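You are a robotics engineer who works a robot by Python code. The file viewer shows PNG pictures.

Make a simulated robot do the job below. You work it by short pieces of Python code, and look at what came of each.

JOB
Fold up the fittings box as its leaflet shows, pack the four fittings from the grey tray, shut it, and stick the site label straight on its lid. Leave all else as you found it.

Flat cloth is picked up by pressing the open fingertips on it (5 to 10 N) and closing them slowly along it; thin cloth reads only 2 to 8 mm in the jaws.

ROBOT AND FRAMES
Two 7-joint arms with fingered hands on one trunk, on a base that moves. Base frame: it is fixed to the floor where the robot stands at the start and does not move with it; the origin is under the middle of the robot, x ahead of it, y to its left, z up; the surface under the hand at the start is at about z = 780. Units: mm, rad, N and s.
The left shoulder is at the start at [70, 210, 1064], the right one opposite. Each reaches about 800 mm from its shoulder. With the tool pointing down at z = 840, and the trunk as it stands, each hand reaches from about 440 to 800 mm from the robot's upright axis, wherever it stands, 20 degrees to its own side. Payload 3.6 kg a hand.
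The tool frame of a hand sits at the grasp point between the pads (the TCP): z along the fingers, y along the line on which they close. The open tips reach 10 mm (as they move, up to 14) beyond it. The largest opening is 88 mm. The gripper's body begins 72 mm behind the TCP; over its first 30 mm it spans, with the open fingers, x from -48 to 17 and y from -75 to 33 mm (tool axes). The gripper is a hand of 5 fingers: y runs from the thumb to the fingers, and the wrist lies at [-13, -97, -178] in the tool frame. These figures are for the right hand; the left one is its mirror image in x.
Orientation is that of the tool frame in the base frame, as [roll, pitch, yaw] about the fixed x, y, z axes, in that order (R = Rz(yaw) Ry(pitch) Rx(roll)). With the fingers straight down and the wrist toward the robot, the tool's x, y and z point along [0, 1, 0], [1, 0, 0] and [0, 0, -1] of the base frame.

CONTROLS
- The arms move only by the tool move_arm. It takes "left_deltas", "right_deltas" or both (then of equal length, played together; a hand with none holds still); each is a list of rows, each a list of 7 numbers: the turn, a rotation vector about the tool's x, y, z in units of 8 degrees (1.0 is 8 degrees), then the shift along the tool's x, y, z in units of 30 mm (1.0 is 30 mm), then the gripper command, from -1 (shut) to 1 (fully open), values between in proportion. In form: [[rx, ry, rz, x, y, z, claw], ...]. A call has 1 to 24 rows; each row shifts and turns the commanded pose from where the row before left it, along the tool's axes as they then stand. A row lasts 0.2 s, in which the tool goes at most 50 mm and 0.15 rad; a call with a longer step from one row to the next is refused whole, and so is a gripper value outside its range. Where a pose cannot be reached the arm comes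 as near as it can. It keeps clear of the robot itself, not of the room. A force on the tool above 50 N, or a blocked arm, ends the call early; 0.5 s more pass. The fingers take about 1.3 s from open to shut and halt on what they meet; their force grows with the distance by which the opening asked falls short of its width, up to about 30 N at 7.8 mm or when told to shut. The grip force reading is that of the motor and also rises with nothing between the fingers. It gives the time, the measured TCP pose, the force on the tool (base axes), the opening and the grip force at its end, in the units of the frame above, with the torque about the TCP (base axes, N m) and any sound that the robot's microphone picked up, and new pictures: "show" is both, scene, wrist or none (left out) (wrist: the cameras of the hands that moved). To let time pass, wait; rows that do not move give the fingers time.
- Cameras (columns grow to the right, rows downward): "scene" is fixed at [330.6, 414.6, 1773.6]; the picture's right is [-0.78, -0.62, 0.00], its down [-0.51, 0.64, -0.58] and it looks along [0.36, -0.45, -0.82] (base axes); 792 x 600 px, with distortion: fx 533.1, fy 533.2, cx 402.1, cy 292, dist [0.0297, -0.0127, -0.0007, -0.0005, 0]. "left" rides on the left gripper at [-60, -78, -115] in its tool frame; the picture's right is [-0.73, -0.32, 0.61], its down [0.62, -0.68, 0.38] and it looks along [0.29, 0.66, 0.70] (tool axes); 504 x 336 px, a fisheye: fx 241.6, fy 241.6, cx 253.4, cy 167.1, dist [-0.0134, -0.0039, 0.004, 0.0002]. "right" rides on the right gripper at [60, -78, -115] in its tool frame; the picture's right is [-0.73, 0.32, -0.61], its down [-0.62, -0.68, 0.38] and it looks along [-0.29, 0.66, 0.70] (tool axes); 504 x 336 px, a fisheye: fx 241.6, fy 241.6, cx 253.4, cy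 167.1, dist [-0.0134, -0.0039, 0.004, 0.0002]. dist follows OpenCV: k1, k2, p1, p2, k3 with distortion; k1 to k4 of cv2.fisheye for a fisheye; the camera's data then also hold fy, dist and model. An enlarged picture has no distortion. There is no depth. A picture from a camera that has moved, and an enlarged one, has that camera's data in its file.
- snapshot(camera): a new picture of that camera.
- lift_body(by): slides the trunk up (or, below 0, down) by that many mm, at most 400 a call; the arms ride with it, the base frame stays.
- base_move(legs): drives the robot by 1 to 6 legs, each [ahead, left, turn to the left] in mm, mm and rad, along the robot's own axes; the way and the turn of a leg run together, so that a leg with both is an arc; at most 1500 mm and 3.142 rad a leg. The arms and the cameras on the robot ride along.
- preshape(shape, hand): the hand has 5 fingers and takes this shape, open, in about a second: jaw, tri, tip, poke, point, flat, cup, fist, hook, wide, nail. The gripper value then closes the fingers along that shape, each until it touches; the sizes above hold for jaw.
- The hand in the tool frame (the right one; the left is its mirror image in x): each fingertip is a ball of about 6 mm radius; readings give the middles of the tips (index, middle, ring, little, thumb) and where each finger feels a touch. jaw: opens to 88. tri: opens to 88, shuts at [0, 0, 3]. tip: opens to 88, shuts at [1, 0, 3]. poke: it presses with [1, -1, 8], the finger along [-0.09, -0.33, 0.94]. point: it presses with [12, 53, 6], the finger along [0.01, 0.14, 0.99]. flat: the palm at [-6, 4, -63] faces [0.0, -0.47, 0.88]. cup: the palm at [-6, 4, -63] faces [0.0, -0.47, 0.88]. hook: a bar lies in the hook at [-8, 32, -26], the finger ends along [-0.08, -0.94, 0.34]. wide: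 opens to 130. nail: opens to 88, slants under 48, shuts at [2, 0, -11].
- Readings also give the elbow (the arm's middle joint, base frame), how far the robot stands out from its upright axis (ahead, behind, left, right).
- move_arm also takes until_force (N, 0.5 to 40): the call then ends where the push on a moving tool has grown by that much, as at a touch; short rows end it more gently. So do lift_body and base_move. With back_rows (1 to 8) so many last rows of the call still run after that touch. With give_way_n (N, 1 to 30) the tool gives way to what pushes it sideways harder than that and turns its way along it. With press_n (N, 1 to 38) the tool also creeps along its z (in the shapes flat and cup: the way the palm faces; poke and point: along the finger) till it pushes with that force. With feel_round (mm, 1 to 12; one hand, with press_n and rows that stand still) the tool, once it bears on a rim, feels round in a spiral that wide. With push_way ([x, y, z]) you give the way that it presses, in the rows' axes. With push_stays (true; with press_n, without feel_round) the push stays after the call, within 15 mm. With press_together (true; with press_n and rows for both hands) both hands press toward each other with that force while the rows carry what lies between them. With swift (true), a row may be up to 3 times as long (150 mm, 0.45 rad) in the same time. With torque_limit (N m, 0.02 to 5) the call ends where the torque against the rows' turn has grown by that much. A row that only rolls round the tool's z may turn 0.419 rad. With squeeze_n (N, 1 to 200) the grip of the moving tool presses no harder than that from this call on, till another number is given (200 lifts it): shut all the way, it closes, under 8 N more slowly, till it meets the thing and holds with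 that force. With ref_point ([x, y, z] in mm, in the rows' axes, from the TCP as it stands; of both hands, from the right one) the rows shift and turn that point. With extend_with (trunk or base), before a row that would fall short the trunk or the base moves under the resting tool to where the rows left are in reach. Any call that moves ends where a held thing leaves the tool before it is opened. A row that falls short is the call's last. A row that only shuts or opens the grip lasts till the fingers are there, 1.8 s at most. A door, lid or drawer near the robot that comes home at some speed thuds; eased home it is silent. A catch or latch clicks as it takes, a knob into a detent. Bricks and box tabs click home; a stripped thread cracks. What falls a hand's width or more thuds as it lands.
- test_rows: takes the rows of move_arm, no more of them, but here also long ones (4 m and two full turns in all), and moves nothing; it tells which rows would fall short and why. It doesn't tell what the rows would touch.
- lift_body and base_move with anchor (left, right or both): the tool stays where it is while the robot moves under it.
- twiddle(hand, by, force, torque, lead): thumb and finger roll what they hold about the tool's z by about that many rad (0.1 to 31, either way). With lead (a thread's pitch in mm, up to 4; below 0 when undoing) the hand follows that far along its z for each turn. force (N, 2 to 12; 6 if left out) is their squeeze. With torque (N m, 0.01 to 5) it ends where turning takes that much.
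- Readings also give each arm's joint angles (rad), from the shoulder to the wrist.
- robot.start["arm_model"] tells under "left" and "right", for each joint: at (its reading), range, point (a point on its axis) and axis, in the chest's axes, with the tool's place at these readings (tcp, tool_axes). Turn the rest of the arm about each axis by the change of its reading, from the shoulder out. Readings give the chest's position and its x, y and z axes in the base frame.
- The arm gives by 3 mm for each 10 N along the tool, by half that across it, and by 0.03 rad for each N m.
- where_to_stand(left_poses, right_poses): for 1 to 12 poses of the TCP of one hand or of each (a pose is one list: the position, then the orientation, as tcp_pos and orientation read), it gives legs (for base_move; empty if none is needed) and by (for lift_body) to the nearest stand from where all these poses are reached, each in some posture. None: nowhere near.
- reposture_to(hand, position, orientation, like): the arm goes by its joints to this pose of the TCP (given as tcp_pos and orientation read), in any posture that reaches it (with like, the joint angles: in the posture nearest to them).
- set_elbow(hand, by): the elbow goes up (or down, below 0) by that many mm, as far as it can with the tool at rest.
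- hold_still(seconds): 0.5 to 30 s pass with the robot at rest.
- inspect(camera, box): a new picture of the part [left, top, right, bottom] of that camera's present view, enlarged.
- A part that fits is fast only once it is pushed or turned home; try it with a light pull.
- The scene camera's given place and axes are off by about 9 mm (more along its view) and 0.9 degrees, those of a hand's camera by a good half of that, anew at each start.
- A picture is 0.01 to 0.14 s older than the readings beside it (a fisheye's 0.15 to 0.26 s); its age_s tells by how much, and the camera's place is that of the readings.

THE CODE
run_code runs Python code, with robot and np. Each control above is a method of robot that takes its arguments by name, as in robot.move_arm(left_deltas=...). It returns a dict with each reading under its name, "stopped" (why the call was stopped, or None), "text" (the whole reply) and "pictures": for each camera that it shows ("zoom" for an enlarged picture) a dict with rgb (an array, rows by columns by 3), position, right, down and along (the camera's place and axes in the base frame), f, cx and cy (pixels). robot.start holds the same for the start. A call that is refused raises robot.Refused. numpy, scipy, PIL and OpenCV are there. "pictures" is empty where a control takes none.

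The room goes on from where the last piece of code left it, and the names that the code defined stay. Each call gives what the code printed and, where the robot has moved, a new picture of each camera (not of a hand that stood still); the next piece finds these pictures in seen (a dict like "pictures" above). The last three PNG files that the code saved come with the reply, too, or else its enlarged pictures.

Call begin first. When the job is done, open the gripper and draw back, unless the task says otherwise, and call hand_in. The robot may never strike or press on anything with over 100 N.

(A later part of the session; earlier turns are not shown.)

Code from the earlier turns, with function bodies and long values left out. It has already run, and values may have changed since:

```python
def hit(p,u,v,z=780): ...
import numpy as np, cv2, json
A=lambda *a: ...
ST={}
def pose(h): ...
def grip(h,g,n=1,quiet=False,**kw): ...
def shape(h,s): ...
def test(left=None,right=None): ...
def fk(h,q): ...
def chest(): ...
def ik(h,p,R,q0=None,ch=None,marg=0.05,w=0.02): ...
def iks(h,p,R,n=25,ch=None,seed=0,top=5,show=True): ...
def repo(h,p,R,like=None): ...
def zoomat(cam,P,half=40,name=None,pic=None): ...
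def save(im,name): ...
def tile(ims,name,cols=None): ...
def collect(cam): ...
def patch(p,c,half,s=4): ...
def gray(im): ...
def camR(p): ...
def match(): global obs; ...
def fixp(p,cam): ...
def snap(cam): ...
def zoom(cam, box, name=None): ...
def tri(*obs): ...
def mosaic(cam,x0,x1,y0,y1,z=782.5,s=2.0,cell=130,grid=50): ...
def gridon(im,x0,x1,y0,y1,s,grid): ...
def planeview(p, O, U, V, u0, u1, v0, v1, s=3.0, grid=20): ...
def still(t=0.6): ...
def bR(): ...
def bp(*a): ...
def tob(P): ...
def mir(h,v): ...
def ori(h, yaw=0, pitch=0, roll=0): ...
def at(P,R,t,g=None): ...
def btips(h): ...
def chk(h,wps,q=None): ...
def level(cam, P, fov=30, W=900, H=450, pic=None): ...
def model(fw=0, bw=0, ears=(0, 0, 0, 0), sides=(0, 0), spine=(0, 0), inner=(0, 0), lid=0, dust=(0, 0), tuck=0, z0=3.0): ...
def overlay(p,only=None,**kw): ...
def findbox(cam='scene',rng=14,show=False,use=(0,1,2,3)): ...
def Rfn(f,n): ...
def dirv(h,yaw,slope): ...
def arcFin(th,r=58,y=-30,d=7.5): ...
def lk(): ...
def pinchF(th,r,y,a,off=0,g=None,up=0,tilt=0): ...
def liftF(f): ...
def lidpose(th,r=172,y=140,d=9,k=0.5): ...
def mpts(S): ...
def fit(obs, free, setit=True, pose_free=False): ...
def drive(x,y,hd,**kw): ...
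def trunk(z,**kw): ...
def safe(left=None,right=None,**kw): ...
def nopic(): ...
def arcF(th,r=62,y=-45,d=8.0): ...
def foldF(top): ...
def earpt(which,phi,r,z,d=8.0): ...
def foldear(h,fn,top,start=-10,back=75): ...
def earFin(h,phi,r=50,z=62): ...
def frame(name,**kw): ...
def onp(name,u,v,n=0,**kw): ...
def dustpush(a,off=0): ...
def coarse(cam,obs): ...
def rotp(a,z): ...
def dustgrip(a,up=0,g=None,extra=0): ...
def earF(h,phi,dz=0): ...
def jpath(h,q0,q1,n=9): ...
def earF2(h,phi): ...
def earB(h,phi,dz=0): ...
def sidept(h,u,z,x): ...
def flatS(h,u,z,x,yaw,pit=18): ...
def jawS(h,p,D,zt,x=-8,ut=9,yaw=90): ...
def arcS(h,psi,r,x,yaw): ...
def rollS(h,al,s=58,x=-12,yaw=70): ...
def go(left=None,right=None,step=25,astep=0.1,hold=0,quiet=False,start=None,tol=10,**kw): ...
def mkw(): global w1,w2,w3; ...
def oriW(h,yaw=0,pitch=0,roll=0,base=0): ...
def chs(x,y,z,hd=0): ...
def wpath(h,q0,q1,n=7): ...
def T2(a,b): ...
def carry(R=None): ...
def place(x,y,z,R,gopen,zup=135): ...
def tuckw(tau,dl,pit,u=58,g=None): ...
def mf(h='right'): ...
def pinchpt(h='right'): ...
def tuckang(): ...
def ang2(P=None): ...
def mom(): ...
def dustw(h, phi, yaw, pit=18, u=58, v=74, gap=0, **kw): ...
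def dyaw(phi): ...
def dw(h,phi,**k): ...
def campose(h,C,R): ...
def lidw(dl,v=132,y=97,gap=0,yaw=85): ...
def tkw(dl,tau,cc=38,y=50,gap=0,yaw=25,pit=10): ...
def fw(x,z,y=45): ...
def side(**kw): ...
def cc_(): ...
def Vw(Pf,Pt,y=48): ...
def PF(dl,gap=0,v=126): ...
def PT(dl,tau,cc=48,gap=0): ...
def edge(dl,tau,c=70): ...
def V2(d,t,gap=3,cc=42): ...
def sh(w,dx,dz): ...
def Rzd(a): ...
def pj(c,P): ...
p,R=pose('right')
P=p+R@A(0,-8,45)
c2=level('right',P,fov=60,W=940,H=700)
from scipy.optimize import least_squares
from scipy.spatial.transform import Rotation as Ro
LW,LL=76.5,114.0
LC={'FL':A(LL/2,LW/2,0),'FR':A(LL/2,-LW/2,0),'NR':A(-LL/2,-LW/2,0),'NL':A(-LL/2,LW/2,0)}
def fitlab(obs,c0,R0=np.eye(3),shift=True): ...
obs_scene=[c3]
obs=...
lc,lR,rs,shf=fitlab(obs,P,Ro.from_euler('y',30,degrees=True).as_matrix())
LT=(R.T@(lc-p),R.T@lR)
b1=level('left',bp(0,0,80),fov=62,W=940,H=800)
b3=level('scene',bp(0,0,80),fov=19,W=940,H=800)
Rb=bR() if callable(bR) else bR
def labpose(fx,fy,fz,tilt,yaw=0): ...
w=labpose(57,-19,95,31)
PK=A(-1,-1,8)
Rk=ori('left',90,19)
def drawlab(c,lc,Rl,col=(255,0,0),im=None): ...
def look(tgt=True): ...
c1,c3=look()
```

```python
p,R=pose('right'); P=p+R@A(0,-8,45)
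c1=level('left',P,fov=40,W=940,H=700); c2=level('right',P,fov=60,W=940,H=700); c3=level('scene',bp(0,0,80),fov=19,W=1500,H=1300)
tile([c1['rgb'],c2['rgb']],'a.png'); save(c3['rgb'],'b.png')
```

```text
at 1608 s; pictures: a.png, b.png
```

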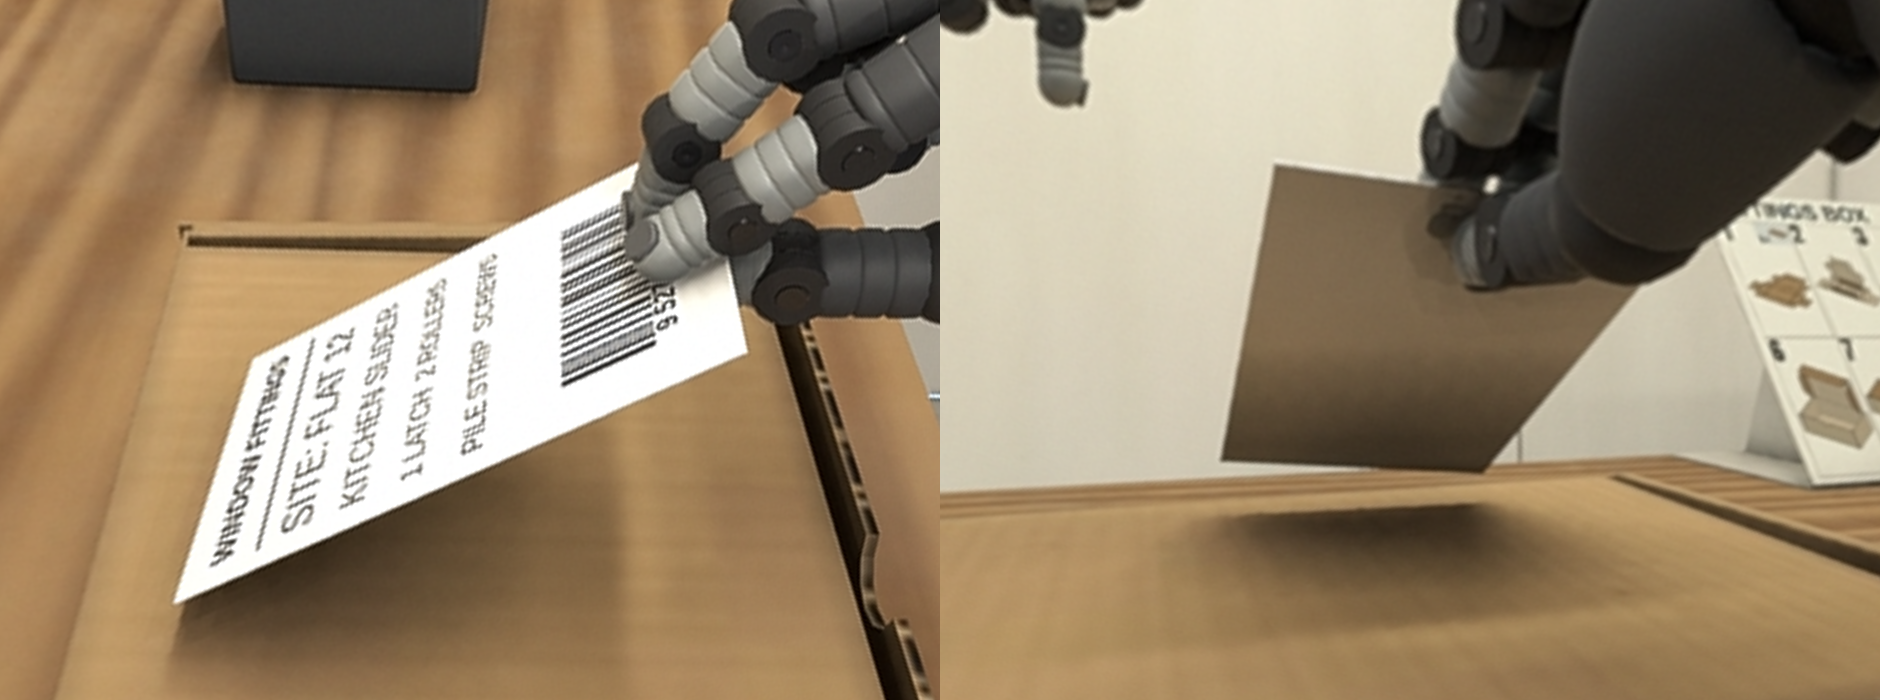

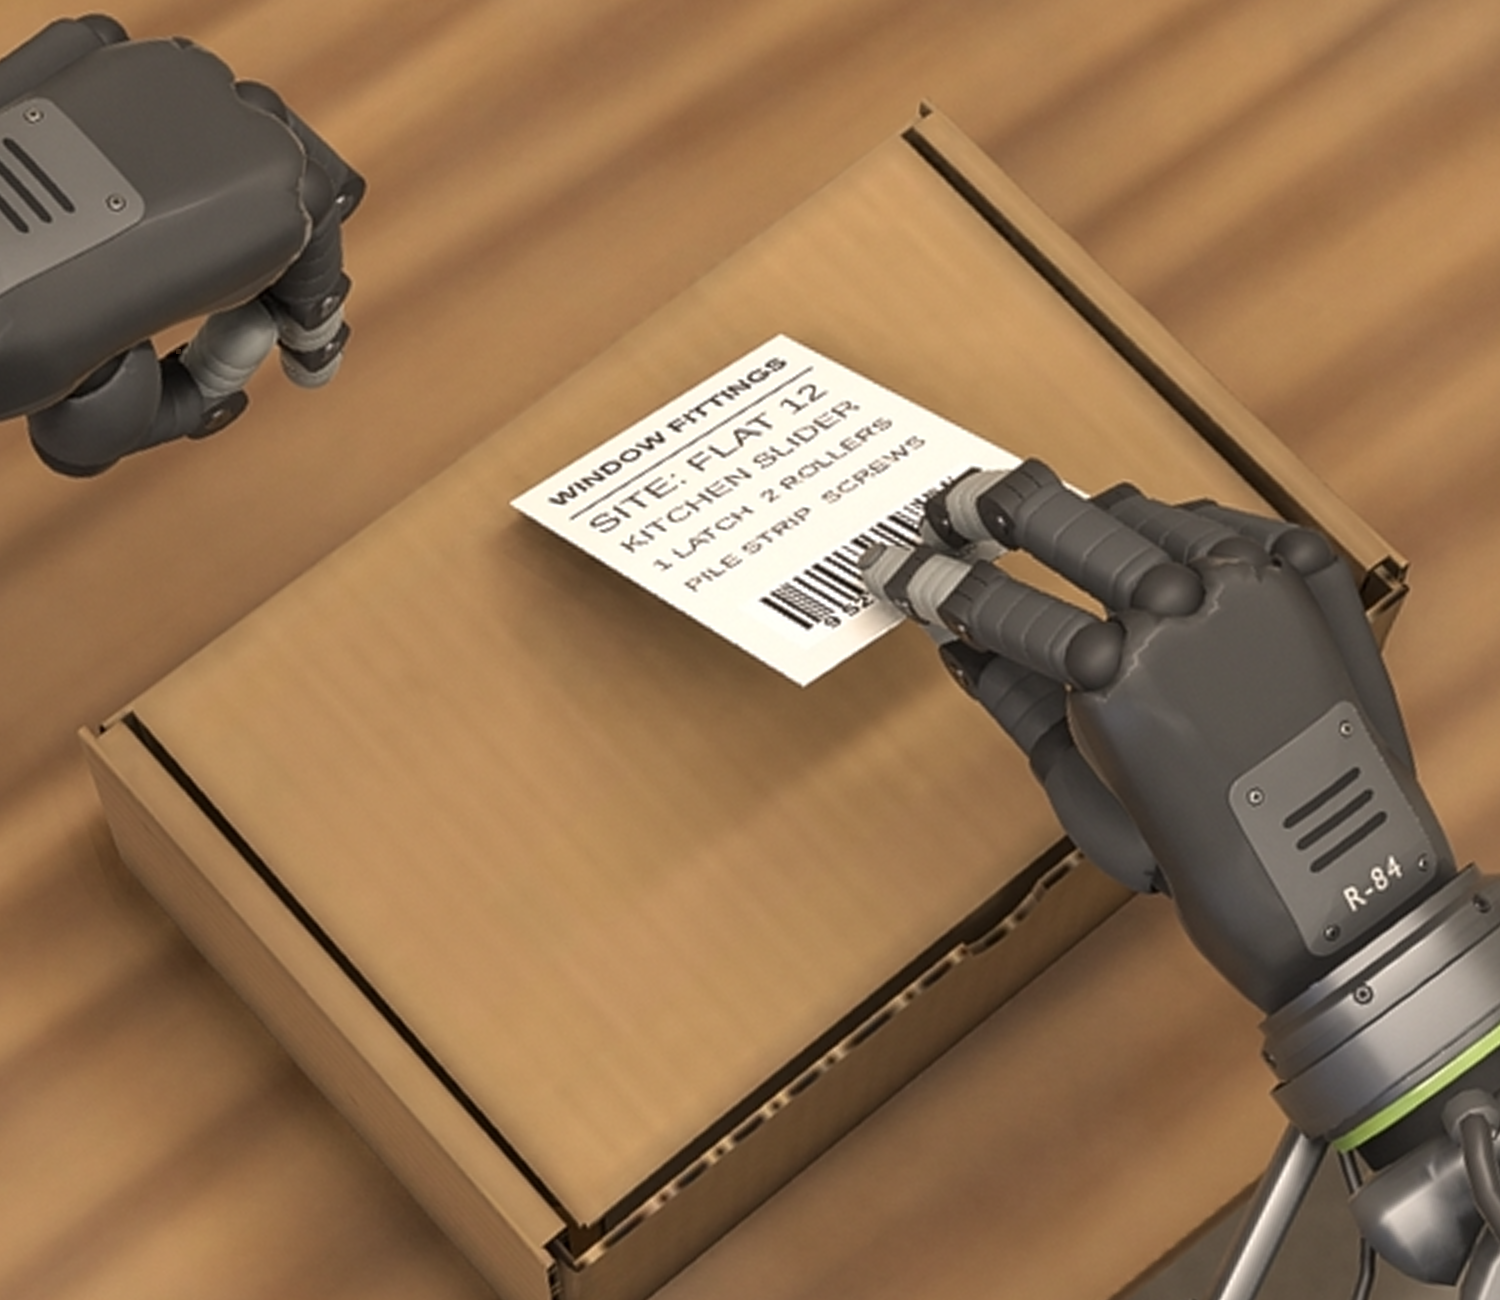

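```python
obs_scene=[c3]
obs=[(c1,'FL',173,603),(c1,'FR',254,357),(c1,'NL',747,352),(c2,'NL',1274-940,164),(c2,'FL',1221-940,460),(c2,'FR',1484-940,473),
     (c3,'FL',510,503),(c3,'FR',781,334),(c3,'NL',803,687)]
lc,lR,rs,shf=fitlab(obs,P,Ro.from_euler('y',30,degrees=True).as_matrix())
print(rs,shf); print('box ypr',Ro.from_matrix(Rb.T@lR).as_euler('ZYX',degrees=True))
print({k:tob(lc+lR@v).round(1) for k,v in LC.items()})
LT2=(R.T@(lc-p),R.T@lR); print({k:(LT2[0]+LT2[1]@v).round(1) for k,v in LC.items()})
# lid corners in scene
for nm,(u,v,z) in {'backL':(132,714,862),'backR':(901,134,862),'frontL':(582,1227,858),'wallFR':(1405,562,865),'wallBR':(932,112,865),'wallFL':(540,1247,865),'wallBL':(95,738,865)}.items():
    print(nm,tob(hit(c3,u,v,z)).round(1))
```

```text
[ 0.8  0.4 -0.2  1.4 -0.2 -0.4  0.5  0.6  0.3 -0.7 -0.2 -1.1  0.3 -0.3  0.7 -0.  -1.   0.3 -0.2  0.2 -0. ] [-1.1  1.1 -0.1]
box ypr [-0.59 32.25  5.93]
{'FL': array([57.7, 19.6, 95.2]), 'FR': array([ 52.7, -56.5,  88.5]), 'NR': array([-43.7, -55.5, 149.3]), 'NL': array([-38.7,  20.6, 156. ])}
{'FL': array([ 33.8, -18.3, 107.7]), 'FR': array([-42.7, -18.3, 104.5]), 'NR': array([-37.9,  -0.7,  -8. ]), 'NL': array([38.6, -0.6, -4.8])}
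backL [ 76.7 113.3  82. ]
backR [  76.5 -113.6   82. ]
frontL [-77.1 113.7  78. ]
wallFR [ -81.4 -122.7   85. ]
wallBR [  74.9 -121.8   85. ]
wallFL [-76.5 124.4  85. ]
wallBL [ 76.1 123.5  85. ]
at 1608 s; pictures: none, as the robot has not moved
```

```python
LT=LT2
safe(right=[labpose(57,-19,93,31),labpose(57,-19,86,31)],step=3,astep=0.02)
still(0.6)
def views():
    p,R=pose('right'); P=bp(0,-19,100)
    c1=level('left',P,fov=40,W=940,H=700); c2=level('right',P,fov=60,W=940,H=700); c3=level('scene',P,fov=11,W=1000,H=900)
    tile([c1['rgb'],c2['rgb']],'a.png'); save(drawlab(c3,bp(0,-19,81.5),Rb),'b.png'); return c1,c2,c3
c1,c2,c3=views()
```

```text
R p[619.3, 117.0, 922.8] o[1.956, -0.018, 1.608] F[-0.2, -0.6, 0.0] w0.1 gf7.4
  > right_touch: [[8.3, 0.5, 3.1], [-8.4, -0.9, 1.6], -, -, [-0.2, -0.8, 3.1]]
  > right joints allow a turn about the tool's z of: [1.92, -2.443]
at 1611 s; pictures: scene, right, a.png, b.png
```

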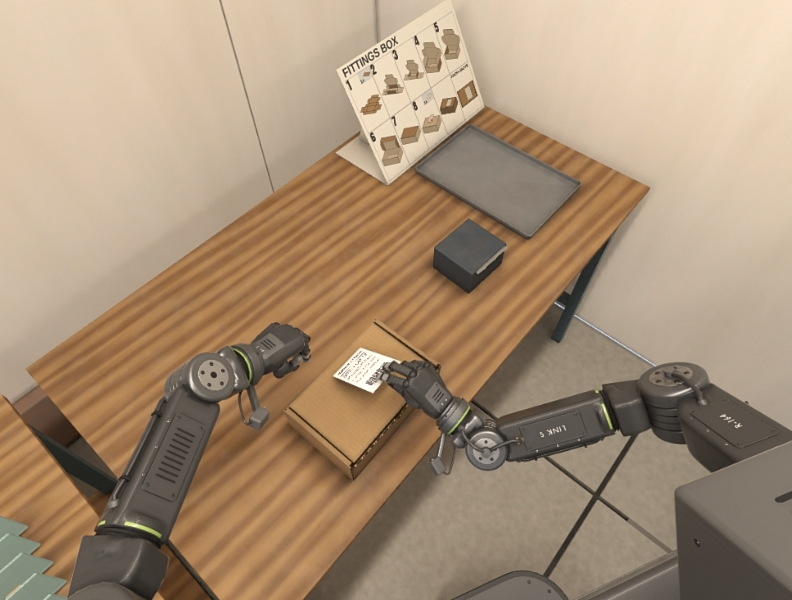

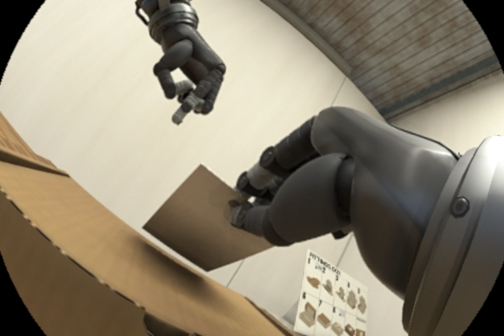

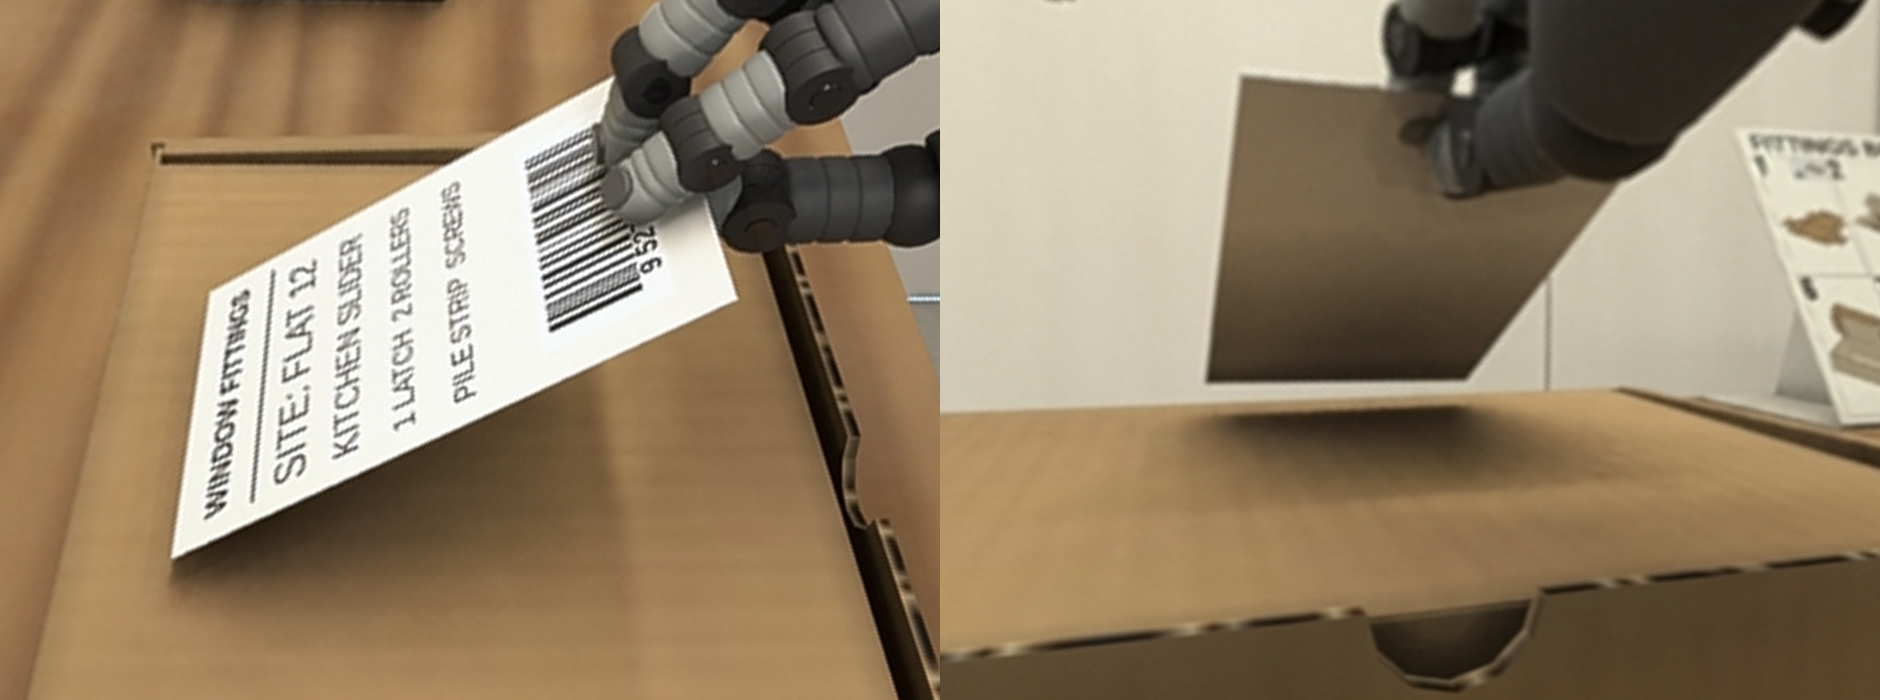

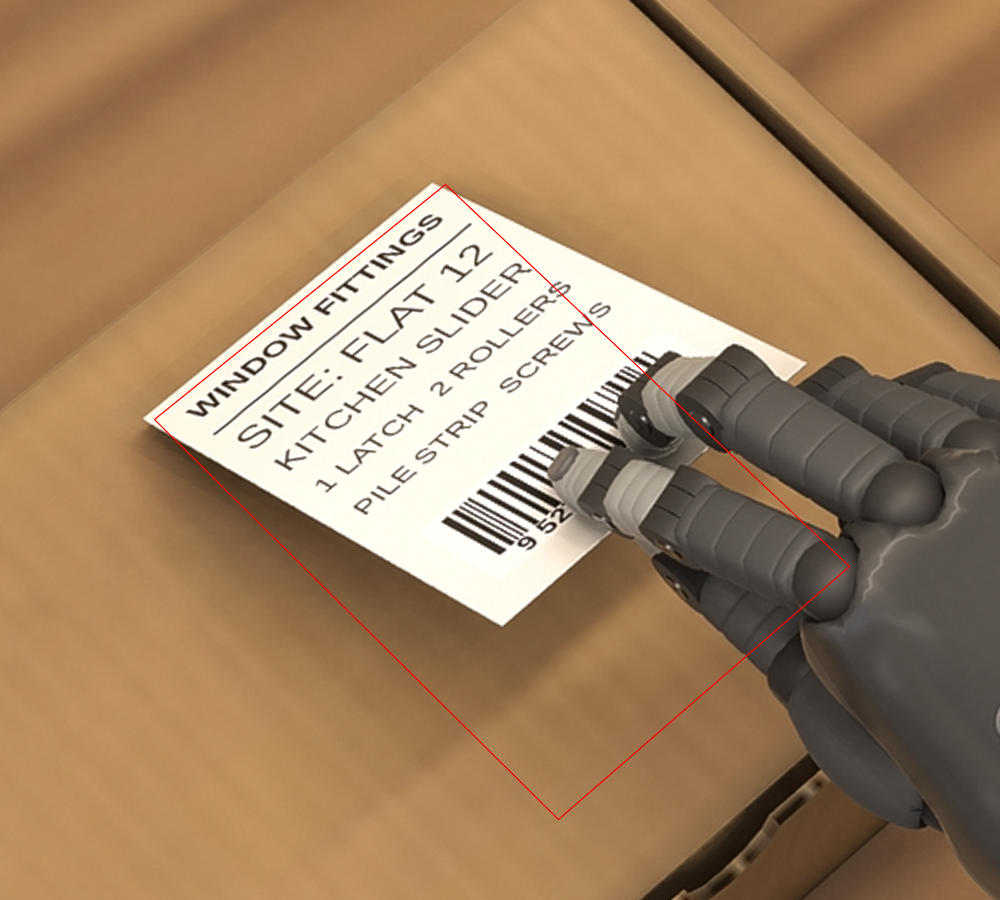

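```python
def fit3(o1,o2,o3):
    global obs_scene
    obs_scene=[c3]
    obs=[(c1,k,*v) for k,v in o1.items()]+[(c2,k,v[0]-940,v[1]) for k,v in o2.items()]+[(c3,k,*v) for k,v in o3.items()]
    lc,lR,rs,shf=fitlab(obs,bp(0,-19,100),Ro.from_euler('y',20,degrees=True).as_matrix())
    print(rs,shf); print('box ypr',Ro.from_matrix(Rb.T@lR).as_euler('ZYX',degrees=True).round(2),'centre',tob(lc).round(1))
    print({k:tob(lc+lR@v).round(1).tolist() for k,v in LC.items()}); return lc,lR
lc,lR=fit3({'FL':(171,559),'FR':(209,292),'NL':(738,299)},{'NL':(1241,74),'FL':(1206,382),'FR':(1467,379)},{'FL':(143,419),'FR':(432,183),'NR':(807,363),'NL':(502,627)})
p,R=pose('right'); pin=p+R@A(0,0,3); print('pinch in label',(lR.T@(pin-lc)).round(1), tob(pin).round(1))
```

```text
[ 0.4 -0.2  0.4  0.4 -0.5  0.4  0.4  0.3 -0.  -0.5 -0.3 -0.6  0.1  0.2  0.2  0.1 -0.1 -0.1 -0.2 -0.2 -0.3  0.1  0.1] [-1.9  0.4  0.7]
box ypr [ 1.55 30.87  1.43] centre [  8.8 -17.  116.5]
{'FL': [57.1, 22.5, 88.1], 'FR': [58.2, -53.9, 86.4], 'NR': [-39.6, -56.6, 144.9], 'NL': [-40.7, 19.9, 146.6]}
pinch in label [-47.   -0.6   1.3] [-30.9 -18.8 141.8]
at 1611 s; pictures: none, as the robot has not moved
```

```python
R1=Rzd(-1.0)@R; TP=A(0,0,3)
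def pinw(th,dx=0,dy=0,R_=None,z0=82.5): 
    t=np.radians(th); return at(bp(57-104*np.cos(t)+dx,-19.5+dy,z0+104*np.sin(t)),R1 if R_ is None else R_,TP)
safe(right=[pinw(31,z0=86),pinw(31),pinw(27),pinw(23),pinw(20)],step=2,astep=0.02,until_force=4)
still(0.6); print(mf('right'),btips('right')[[0,1,4]])
c1,c2,c3=views()
```

```text
R p[610.1, 117.0, 901.1] o[1.957, -0.016, 1.593] F[-0.2, -0.1, 0.0] w0.1 gf7.1
  > right_touch: [[8.1, -1.0, 4.2], [-8.2, -0.5, 3.0], -, -, [0.2, -1.6, 1.7]]
  > right joints allow a turn about the tool's z of: [2.094, -2.443]
[-0.52  0.05  0.31] [[-37.8 -10.9 122.1]
 [-38.8 -27.1 122.8]
 [-43.  -19.2 115.2]]
at 1616 s; pictures: scene, right, a.png, b.png
```

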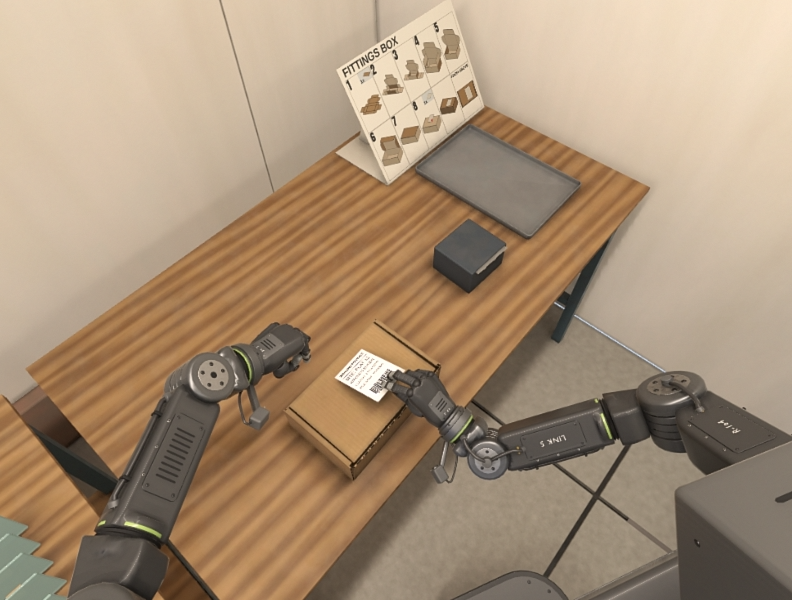

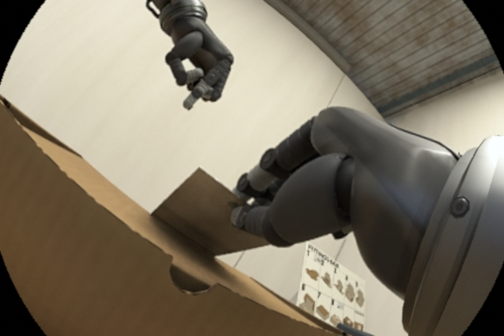

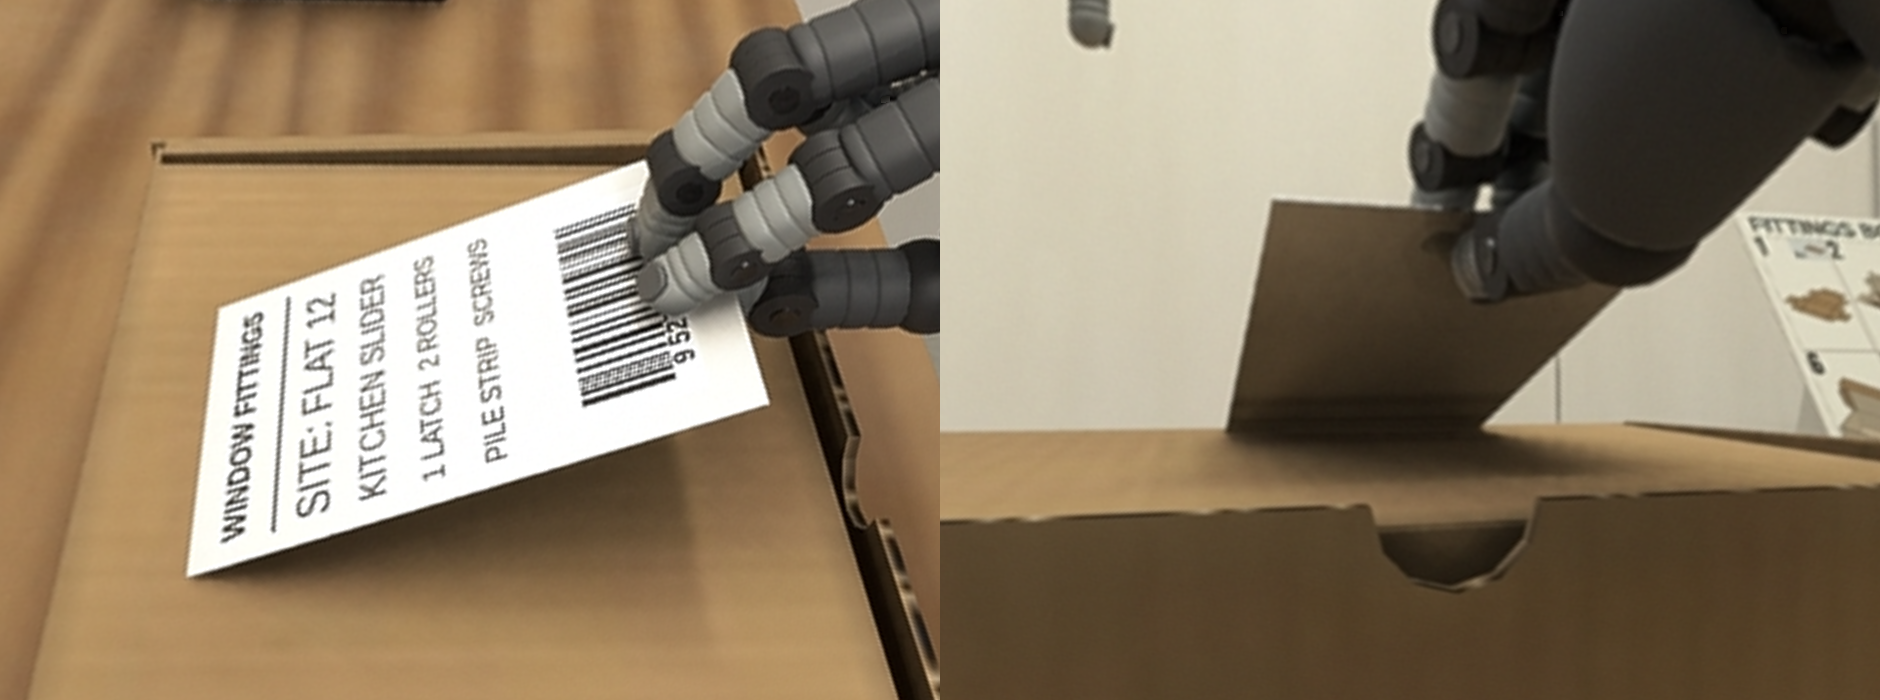

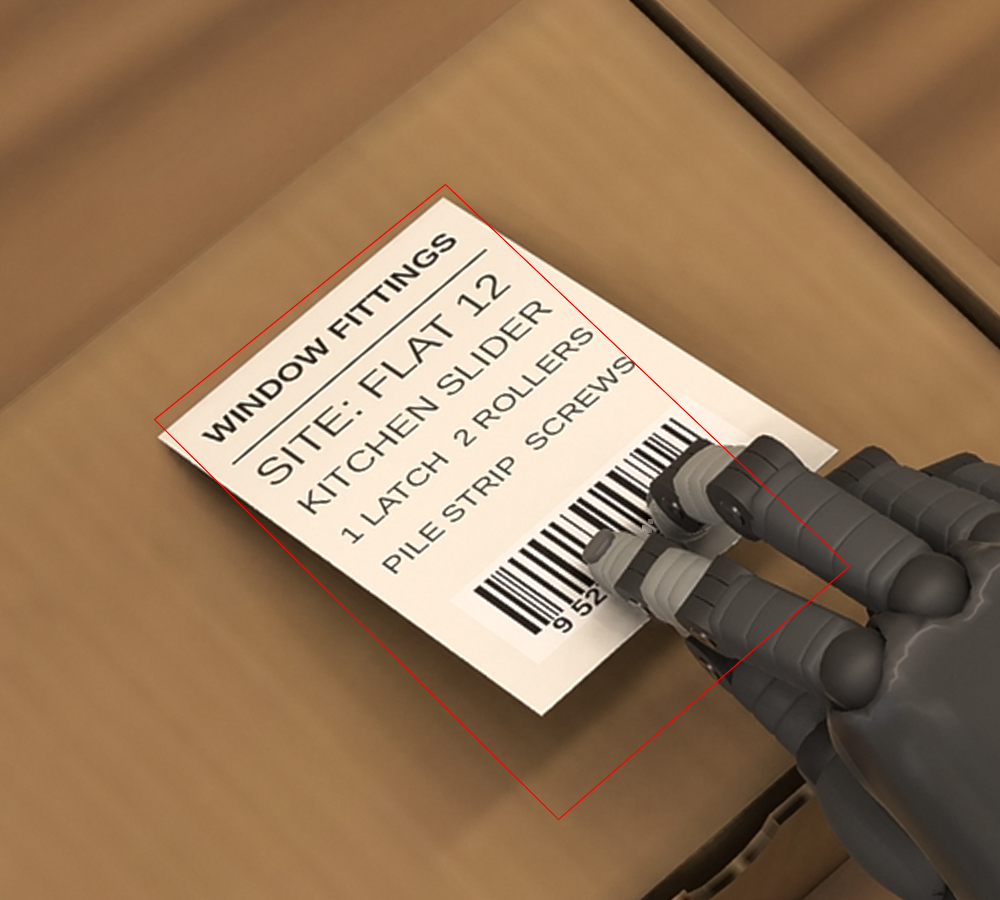

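```python
lc,lR=fit3({'FL':(187,577),'FR':(218,308),'NL':(770,404)},{'NL':(1272,201),'FL':(1226,432),'FR':(1483,428)},{'FL':(158,437),'FR':(443,197),'NR':(838,450),'NL':(542,715)})
print(tob(hit(c3,158,437,862)).round(1),tob(hit(c3,443,197,862)).round(1))
R1=Rzd(-0.8)@R1
safe(right=[pinw(20,dx=1.5,dy=-0.5),pinw(16,dx=1.5,dy=-0.5),pinw(12,dx=1.5,dy=-0.5)],step=2,astep=0.02,until_force=4)
still(0.6); print(mf('right'),btips('right')[[0,1,4]])
c1,c2,c3=views()
```

```text
[ 0.5 -0.7  0.9 -0.1 -0.8 -0.2  0.2  0.5 -0.2  0.1 -1.3 -0.2  0.1  0.   0.2 -0.  -0.  -0.  -0.3 -0.1 -0.2  0.2  0. ] [-1.2  1.2  0.1]
box ypr [ 0.86 21.49 -0.26] centre [  3.4 -19.8  99.7]
{'FL': [55.8, 19.2, 78.7], 'FR': [57.1, -57.3, 79.0], 'NR': [-49.0, -58.9, 120.8], 'NL': [-50.2, 17.6, 120.5]}
[53.4 21.4 82. ] [ 54.9 -54.8  82. ]
R p[606.7, 115.9, 886.5] o[1.952, -0.022, 1.575] F[-0.3, -0.1, 0.5] w0.1 gf6.9
  > right_touch: [[9.3, -1.3, 3.9], [-8.6, 0.1, 4.3], -, -, [0.0, -2.5, 1.8]]
  > right joints allow a turn about the tool's z of: [2.269, -2.443]
[0.51 0.04 0.4 ] [[-42.3 -12.1 107.1]
 [-42.3 -28.4 108.1]
 [-46.5 -20.5 100.1]]
at 1619 s; pictures: scene, right, a.png, b.png
```

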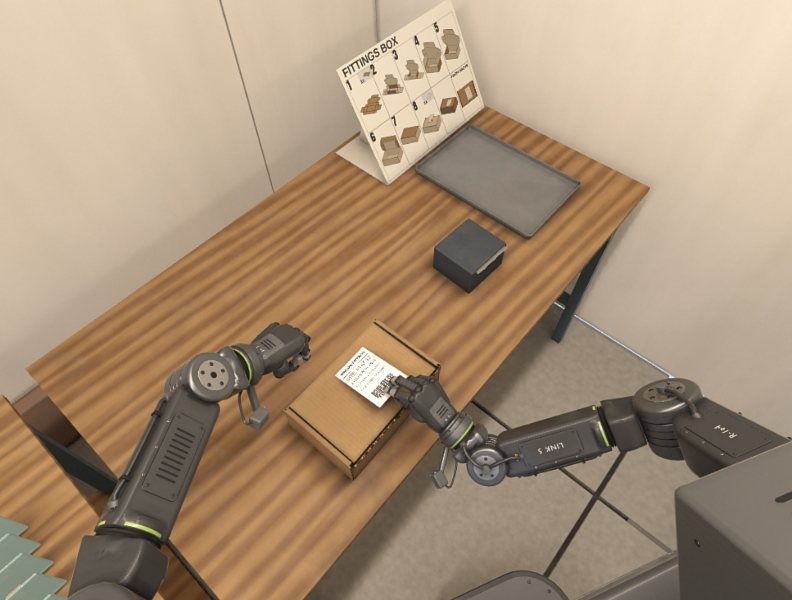

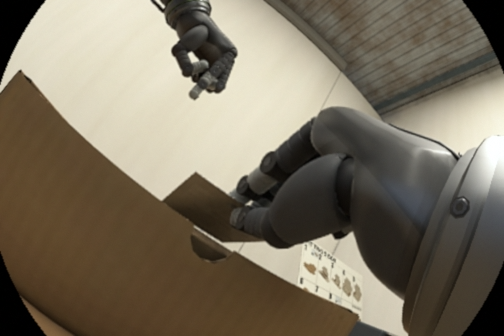

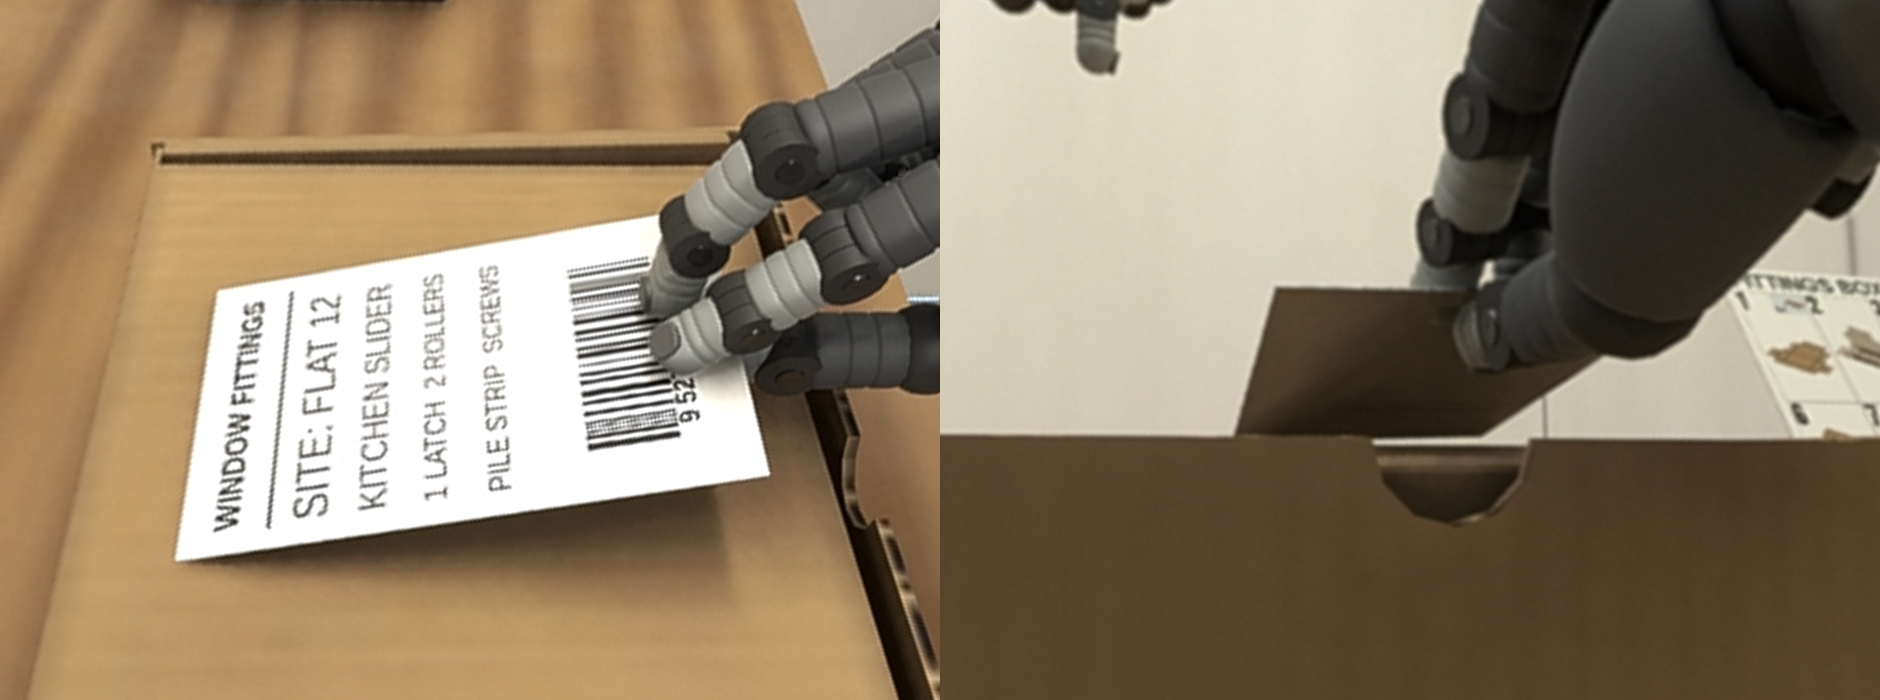

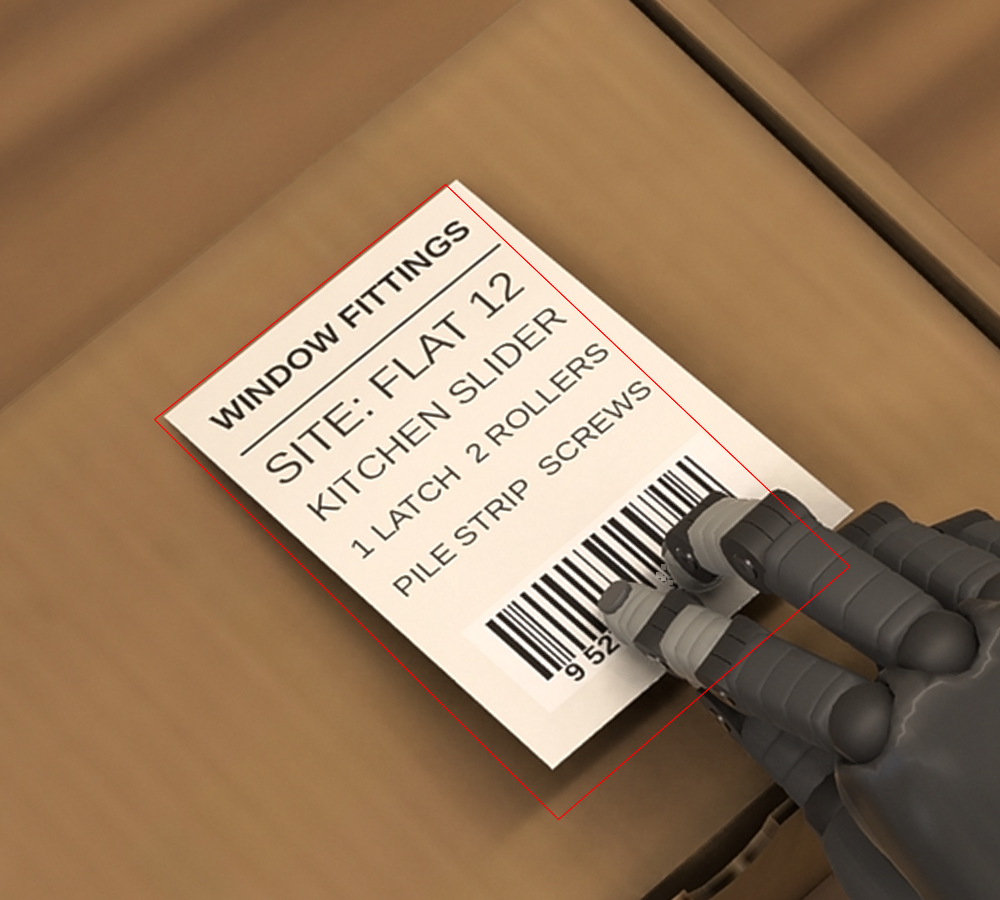

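```python
lc,lR=fit3({'FL':(175,561),'FR':(217,290),'NL':(770,476)},{'NL':(1276,288),'FR':(1481,436)},{'FL':(164,416),'FR':(456,180),'NR':(853,512),'NL':(553,769)})
still(1.0)
c1,c2,c3=views()
```

```text
[ 0.1 -0.2  0.4  0.6 -0.5  0.2  0.3 -0.  -0.1 -0.6 -0.   0.   0.1  0.1  0.1 -0.1 -0.2 -0.  -0.2 -0.  -0.1] [-1.5 -0.  -0.4]
box ypr [-0.99 11.02 -1.37] centre [  2.1 -20.3  91.9]
{'FL': [58.6, 17.0, 80.1], 'FR': [57.6, -59.5, 81.9], 'NR': [-54.3, -57.6, 103.7], 'NL': [-53.3, 18.9, 101.9]}
at 1620 s; pictures: scene, a.png, b.png
```

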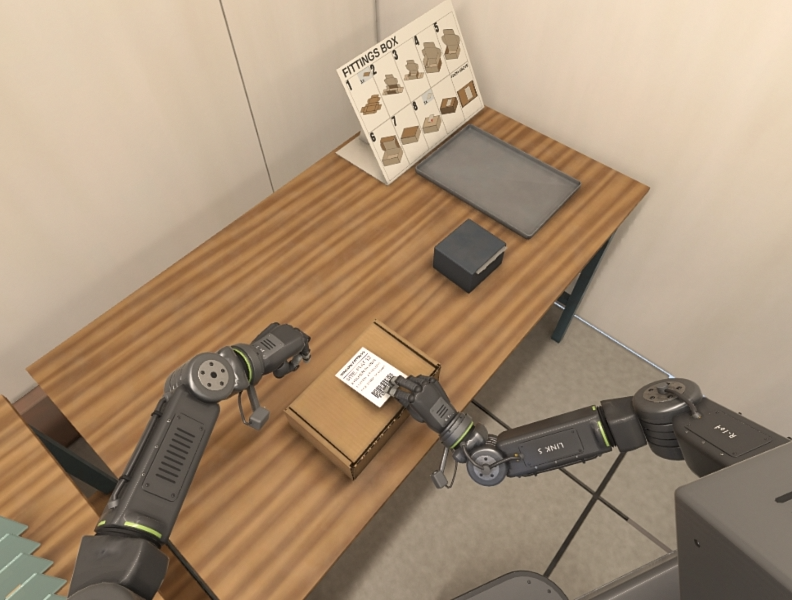

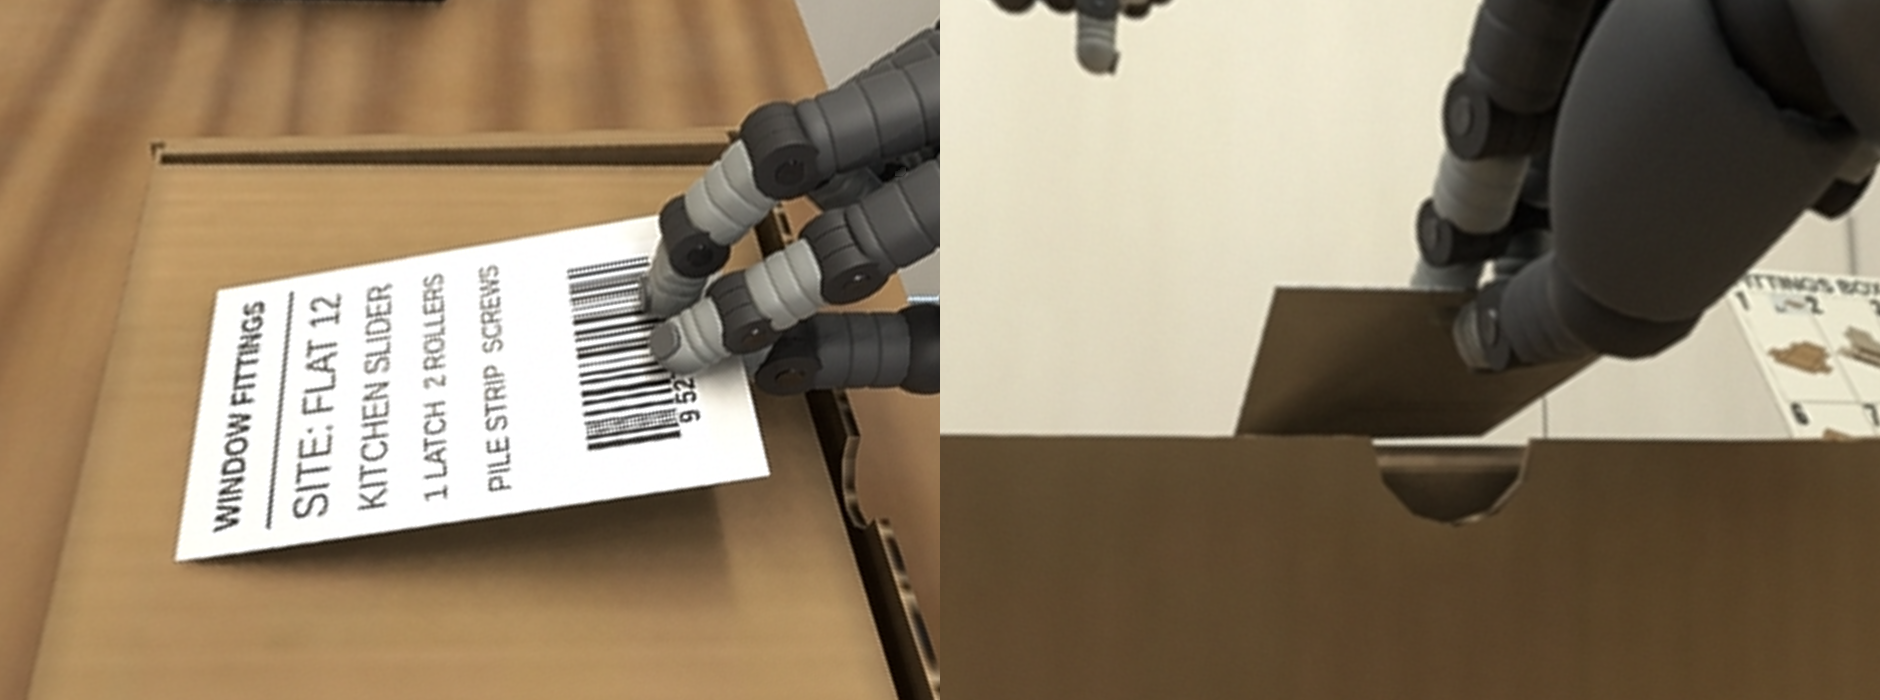

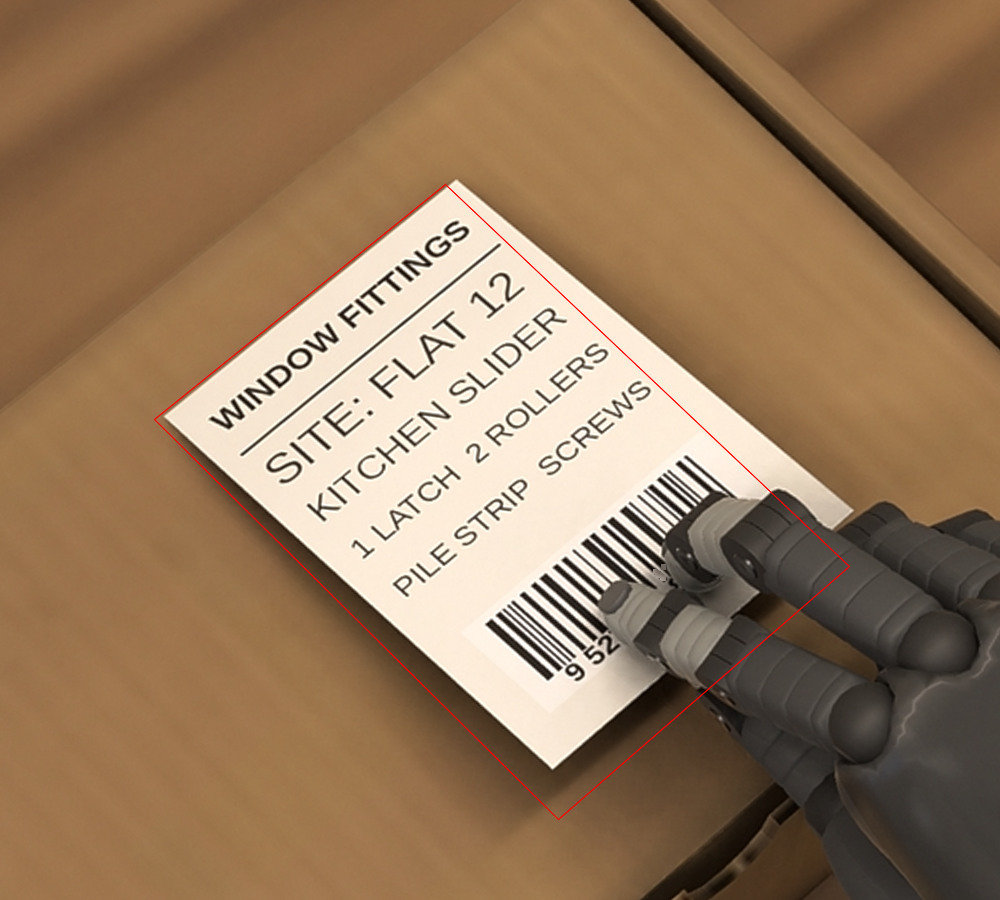

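```python
R1=Rzd(0.4)@R1
safe(right=[pinw(11,dx=1.0,dy=0.3,z0=81.8)],step=1.5,astep=0.02,until_force=4)
safe(left=[at(bp(50,-19,135),Rk,PK),at(bp(48,-19,98),Rk,PK)],step=10)
print(btips('left')[0])
c1,c2,c3=views()
```

```text
R p[605.5, 116.9, 880.4] o[1.959, -0.017, 1.585] F[-0.4, 0.8, 0.6] w0.1 gf6.8
  > right_touch: [[7.8, -1.0, 4.7], [-7.5, -0.5, 4.2], -, -, [-0.1, -1.5, 1.6]]
  > right joints allow a turn about the tool's z of: [2.269, -2.443]
L p[702.2, 118.9, 885.6] o[2.812, 0.0, 0.0] F[0.9, 0.0, 0.2] w0.0 gf0.1
  > right_touch: [[7.1, -0.9, 5.0], [-8.2, -0.5, 4.4], -, -, [-0.2, -2.4, 1.0]]
  > left joints allow a turn about the tool's z of: [0.873, -0.175]
[ 47.4 -19.5 103.1]
at 1625 s; pictures: scene, right, left, a.png, b.png
```

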